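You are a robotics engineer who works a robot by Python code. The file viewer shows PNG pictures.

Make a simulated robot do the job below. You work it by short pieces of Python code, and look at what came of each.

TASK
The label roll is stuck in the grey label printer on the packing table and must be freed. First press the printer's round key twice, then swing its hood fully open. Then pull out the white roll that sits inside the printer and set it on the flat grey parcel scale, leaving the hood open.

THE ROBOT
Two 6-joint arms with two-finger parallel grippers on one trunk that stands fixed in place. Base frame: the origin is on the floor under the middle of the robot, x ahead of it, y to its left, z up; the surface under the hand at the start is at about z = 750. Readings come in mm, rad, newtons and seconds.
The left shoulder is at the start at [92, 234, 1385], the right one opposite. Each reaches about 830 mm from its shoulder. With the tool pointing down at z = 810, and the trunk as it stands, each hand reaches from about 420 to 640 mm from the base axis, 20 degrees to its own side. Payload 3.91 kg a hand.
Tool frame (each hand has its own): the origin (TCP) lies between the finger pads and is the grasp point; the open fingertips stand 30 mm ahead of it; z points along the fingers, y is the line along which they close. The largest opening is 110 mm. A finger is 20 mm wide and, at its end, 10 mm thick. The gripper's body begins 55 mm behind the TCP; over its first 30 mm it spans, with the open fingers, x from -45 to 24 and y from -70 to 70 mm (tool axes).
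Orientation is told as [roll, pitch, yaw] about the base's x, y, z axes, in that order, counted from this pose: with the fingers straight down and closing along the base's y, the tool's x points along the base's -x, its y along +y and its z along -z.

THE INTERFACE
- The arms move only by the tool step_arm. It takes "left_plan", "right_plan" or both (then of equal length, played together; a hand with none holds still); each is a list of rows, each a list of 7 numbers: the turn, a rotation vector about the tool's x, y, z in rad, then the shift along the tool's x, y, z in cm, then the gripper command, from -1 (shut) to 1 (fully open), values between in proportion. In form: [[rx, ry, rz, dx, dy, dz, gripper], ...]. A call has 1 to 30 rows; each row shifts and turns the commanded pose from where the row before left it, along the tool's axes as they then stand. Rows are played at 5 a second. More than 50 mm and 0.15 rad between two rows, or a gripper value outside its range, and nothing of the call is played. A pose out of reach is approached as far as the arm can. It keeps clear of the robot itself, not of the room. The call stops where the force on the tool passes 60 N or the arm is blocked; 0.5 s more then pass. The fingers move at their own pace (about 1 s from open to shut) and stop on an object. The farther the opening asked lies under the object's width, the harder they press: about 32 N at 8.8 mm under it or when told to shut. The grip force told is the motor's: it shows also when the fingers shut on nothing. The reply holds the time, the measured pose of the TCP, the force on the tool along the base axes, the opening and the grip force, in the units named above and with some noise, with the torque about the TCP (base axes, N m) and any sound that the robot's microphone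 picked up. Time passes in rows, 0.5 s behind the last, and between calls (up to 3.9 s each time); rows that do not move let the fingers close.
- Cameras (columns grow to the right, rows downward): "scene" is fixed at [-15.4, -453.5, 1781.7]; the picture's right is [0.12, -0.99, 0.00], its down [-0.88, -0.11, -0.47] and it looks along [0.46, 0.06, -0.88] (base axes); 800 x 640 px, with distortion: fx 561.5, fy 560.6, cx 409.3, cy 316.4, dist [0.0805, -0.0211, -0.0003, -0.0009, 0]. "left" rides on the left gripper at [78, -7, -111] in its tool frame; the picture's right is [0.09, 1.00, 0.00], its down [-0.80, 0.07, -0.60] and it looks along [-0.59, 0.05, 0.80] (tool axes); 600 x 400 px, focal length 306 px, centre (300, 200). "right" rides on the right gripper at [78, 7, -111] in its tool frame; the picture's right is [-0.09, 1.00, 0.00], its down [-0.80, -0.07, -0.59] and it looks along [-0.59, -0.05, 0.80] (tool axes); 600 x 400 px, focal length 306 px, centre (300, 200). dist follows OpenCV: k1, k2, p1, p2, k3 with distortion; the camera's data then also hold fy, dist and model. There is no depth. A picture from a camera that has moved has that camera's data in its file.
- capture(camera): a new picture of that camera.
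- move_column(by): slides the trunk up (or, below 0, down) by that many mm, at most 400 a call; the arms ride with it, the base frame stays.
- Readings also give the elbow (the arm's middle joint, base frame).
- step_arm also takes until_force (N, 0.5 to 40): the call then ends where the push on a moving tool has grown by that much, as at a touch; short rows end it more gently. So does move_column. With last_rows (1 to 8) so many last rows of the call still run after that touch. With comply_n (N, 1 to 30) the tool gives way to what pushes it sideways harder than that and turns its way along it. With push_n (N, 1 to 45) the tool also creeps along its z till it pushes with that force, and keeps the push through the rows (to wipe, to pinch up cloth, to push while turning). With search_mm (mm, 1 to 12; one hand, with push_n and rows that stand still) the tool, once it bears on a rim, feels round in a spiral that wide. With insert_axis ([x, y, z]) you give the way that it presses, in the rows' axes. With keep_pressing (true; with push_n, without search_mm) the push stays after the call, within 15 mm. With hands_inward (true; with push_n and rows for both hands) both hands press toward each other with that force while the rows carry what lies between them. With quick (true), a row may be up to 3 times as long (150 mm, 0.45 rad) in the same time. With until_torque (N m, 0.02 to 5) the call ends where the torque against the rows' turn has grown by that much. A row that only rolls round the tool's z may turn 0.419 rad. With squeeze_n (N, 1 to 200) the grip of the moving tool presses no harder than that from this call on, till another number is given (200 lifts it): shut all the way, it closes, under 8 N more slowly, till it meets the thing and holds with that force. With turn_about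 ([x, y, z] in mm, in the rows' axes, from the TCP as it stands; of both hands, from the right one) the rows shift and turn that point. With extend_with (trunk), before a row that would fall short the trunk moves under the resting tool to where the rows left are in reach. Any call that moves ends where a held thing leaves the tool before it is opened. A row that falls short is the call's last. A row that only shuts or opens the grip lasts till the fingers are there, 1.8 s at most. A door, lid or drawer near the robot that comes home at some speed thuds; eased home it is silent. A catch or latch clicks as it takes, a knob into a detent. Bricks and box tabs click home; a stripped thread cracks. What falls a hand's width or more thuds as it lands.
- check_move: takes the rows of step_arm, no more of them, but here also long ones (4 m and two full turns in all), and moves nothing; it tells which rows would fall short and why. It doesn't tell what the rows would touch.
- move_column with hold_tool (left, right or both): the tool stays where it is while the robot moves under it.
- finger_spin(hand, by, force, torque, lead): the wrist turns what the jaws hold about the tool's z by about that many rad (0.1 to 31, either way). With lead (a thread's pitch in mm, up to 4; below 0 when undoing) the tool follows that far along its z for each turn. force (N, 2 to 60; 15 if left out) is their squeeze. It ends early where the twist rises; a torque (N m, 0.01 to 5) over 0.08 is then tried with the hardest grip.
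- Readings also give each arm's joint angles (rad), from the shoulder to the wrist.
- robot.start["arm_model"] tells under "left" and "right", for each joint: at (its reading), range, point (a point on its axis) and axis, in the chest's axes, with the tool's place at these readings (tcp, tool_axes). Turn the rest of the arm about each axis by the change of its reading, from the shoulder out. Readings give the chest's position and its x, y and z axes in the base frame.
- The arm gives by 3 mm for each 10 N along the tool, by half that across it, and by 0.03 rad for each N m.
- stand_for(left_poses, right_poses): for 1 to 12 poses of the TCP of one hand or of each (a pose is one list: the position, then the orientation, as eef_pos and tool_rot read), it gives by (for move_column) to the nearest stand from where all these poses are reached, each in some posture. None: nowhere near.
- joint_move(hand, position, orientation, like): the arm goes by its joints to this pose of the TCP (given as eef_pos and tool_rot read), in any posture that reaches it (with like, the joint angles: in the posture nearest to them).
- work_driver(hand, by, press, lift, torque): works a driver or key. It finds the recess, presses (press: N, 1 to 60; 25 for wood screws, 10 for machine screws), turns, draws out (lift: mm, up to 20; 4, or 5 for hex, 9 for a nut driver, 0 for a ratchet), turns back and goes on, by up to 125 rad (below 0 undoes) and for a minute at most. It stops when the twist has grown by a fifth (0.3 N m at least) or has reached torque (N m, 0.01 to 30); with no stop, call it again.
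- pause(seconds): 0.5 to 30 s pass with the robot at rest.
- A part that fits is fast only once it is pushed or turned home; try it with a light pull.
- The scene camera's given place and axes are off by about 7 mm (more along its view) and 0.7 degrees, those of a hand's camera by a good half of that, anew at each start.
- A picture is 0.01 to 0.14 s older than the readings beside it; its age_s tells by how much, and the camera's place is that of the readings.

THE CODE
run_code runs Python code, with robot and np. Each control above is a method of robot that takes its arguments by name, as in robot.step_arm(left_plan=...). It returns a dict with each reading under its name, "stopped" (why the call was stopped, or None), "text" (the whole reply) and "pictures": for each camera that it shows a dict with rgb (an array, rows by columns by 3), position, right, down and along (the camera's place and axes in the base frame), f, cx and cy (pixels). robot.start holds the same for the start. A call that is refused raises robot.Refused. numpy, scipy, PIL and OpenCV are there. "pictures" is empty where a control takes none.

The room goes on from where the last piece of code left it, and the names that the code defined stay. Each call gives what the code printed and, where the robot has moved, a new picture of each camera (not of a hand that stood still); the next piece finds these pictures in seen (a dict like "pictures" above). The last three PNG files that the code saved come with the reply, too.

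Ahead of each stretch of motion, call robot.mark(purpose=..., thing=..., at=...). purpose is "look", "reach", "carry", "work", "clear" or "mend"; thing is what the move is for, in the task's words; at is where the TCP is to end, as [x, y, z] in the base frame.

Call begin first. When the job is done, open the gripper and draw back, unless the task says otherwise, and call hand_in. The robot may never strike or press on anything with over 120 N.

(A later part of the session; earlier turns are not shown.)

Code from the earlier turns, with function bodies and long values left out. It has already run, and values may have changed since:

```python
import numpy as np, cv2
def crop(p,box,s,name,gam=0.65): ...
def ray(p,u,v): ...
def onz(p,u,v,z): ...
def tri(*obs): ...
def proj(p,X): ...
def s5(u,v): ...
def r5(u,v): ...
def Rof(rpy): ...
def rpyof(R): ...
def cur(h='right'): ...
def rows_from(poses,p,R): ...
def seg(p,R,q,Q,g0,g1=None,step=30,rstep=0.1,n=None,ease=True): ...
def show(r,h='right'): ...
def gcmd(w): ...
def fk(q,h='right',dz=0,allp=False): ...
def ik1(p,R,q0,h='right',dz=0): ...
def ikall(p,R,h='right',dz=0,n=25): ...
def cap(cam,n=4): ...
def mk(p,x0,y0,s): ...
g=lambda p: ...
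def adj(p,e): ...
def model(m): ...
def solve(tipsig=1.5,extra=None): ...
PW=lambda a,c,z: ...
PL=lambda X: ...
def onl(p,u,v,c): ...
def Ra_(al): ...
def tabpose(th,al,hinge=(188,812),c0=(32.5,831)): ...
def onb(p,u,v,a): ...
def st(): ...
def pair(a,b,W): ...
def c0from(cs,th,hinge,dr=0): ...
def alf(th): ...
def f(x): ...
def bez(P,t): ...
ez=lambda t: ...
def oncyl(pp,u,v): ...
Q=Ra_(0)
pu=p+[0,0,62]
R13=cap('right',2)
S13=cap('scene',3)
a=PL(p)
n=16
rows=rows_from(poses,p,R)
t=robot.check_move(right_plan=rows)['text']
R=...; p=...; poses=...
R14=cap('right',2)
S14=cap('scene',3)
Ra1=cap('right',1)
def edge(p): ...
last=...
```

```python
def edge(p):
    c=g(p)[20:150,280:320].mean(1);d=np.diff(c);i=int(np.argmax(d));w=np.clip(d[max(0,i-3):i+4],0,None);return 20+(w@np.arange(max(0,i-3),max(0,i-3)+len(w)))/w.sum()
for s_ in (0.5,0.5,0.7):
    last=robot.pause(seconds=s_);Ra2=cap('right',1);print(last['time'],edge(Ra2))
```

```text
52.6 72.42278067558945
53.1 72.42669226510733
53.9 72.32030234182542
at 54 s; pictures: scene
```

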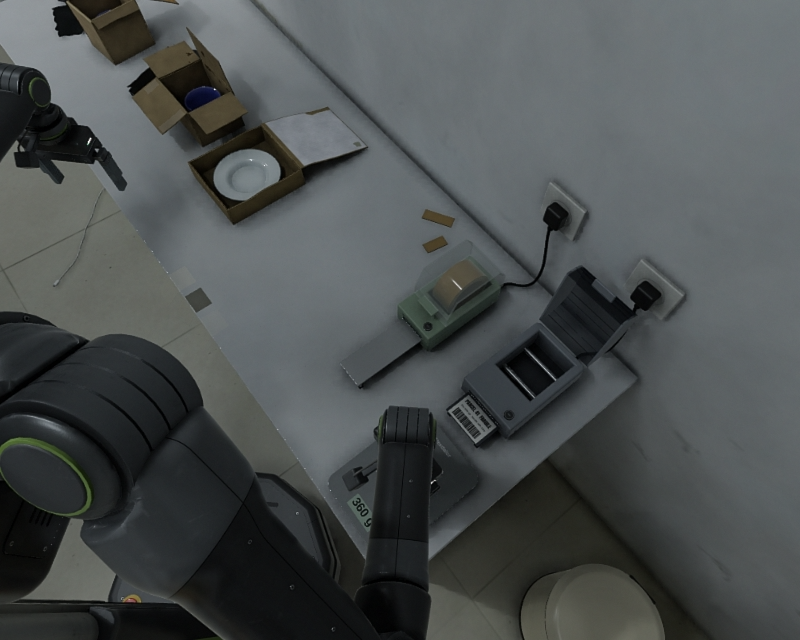

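```python
p,R=cur();pe=p+[0,0,135]
rows=rows_from(seg(p,R,pe,R,1,n=8),p,R);t=robot.check_move(right_plan=rows)['text'];print(t)
if 'every row' in t:
    robot.mark(purpose='clear',thing="the white label roll",at=pe.round(1).tolist())
    last=robot.step_arm(right_plan=rows);show(last);print(last['text'].split('right_elbow')[1])
S15=cap('scene',3);crop(S15,(300,240,680,600),3,'b.png')
print(cv2.phaseCorrelate(g(S14)[260:365,540:635].astype(np.float64),g(S15)[260:365,540:635].astype(np.float64)))
```

```text
every row is in reach
t 55.7 stopped None
  eef_pos [185.8, -430.5, 983.0]
  tool_rot [0.0, 0.003, -0.793]
  contact_force [-0.2, -0.3, -0.2]
  torque [-0.02, 0.03, -0.02]
  gripper_width 110.0
  grip_force 0.0
  joint angles [-0.735, 1.145, 0.0, 2.281, 0.86, -1.239, 1.279]
  elbow [-65.8, -542.2, 1280.5]
: [-65.8, -542.2, 1280.5]
right joints allow a turn about the tool's z of: [1.745, -4.189]
trunk travel left (down, up): [-875.0, 65.0]
chest position: [4.2, -1.3, 1379.7]
chest axes: [[1.0, 0.0, -0.003], [0.0, 1.0, 0.0014], [0.003, -0.0014, 1.0]]
((0.005219018146782162, -0.020020446447468032), 1.0038136917818143)
at 56 s; pictures: scene, right, b.png
```

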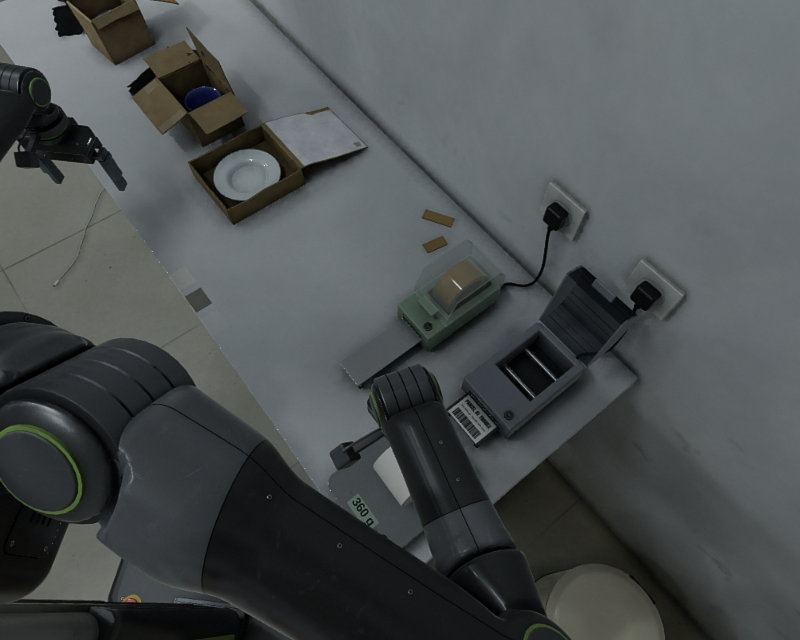

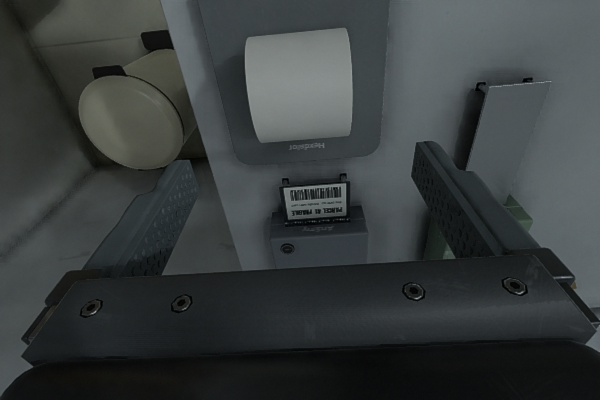

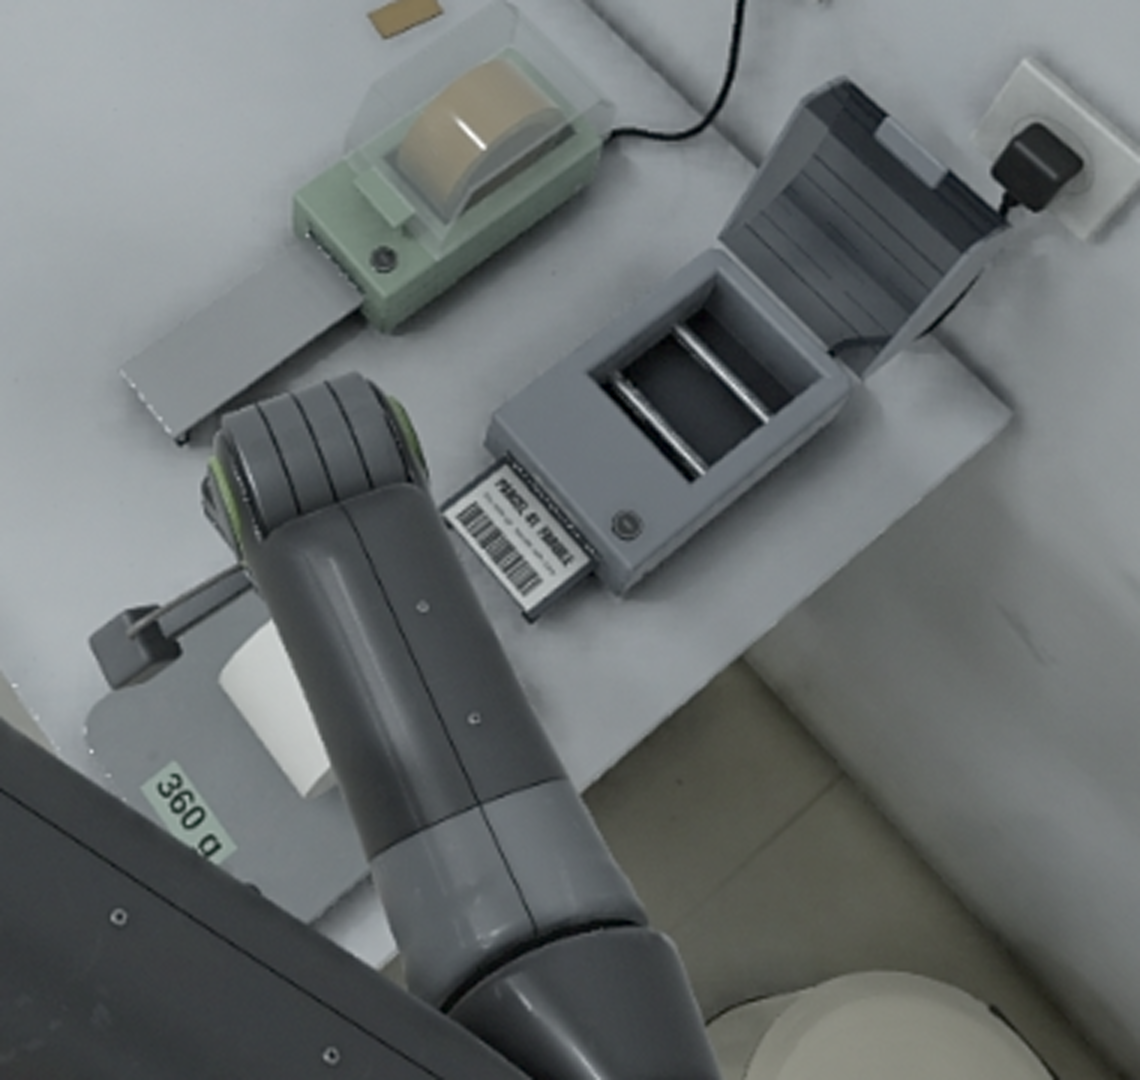

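Request:
hand_in()

```text
Handed in.
```

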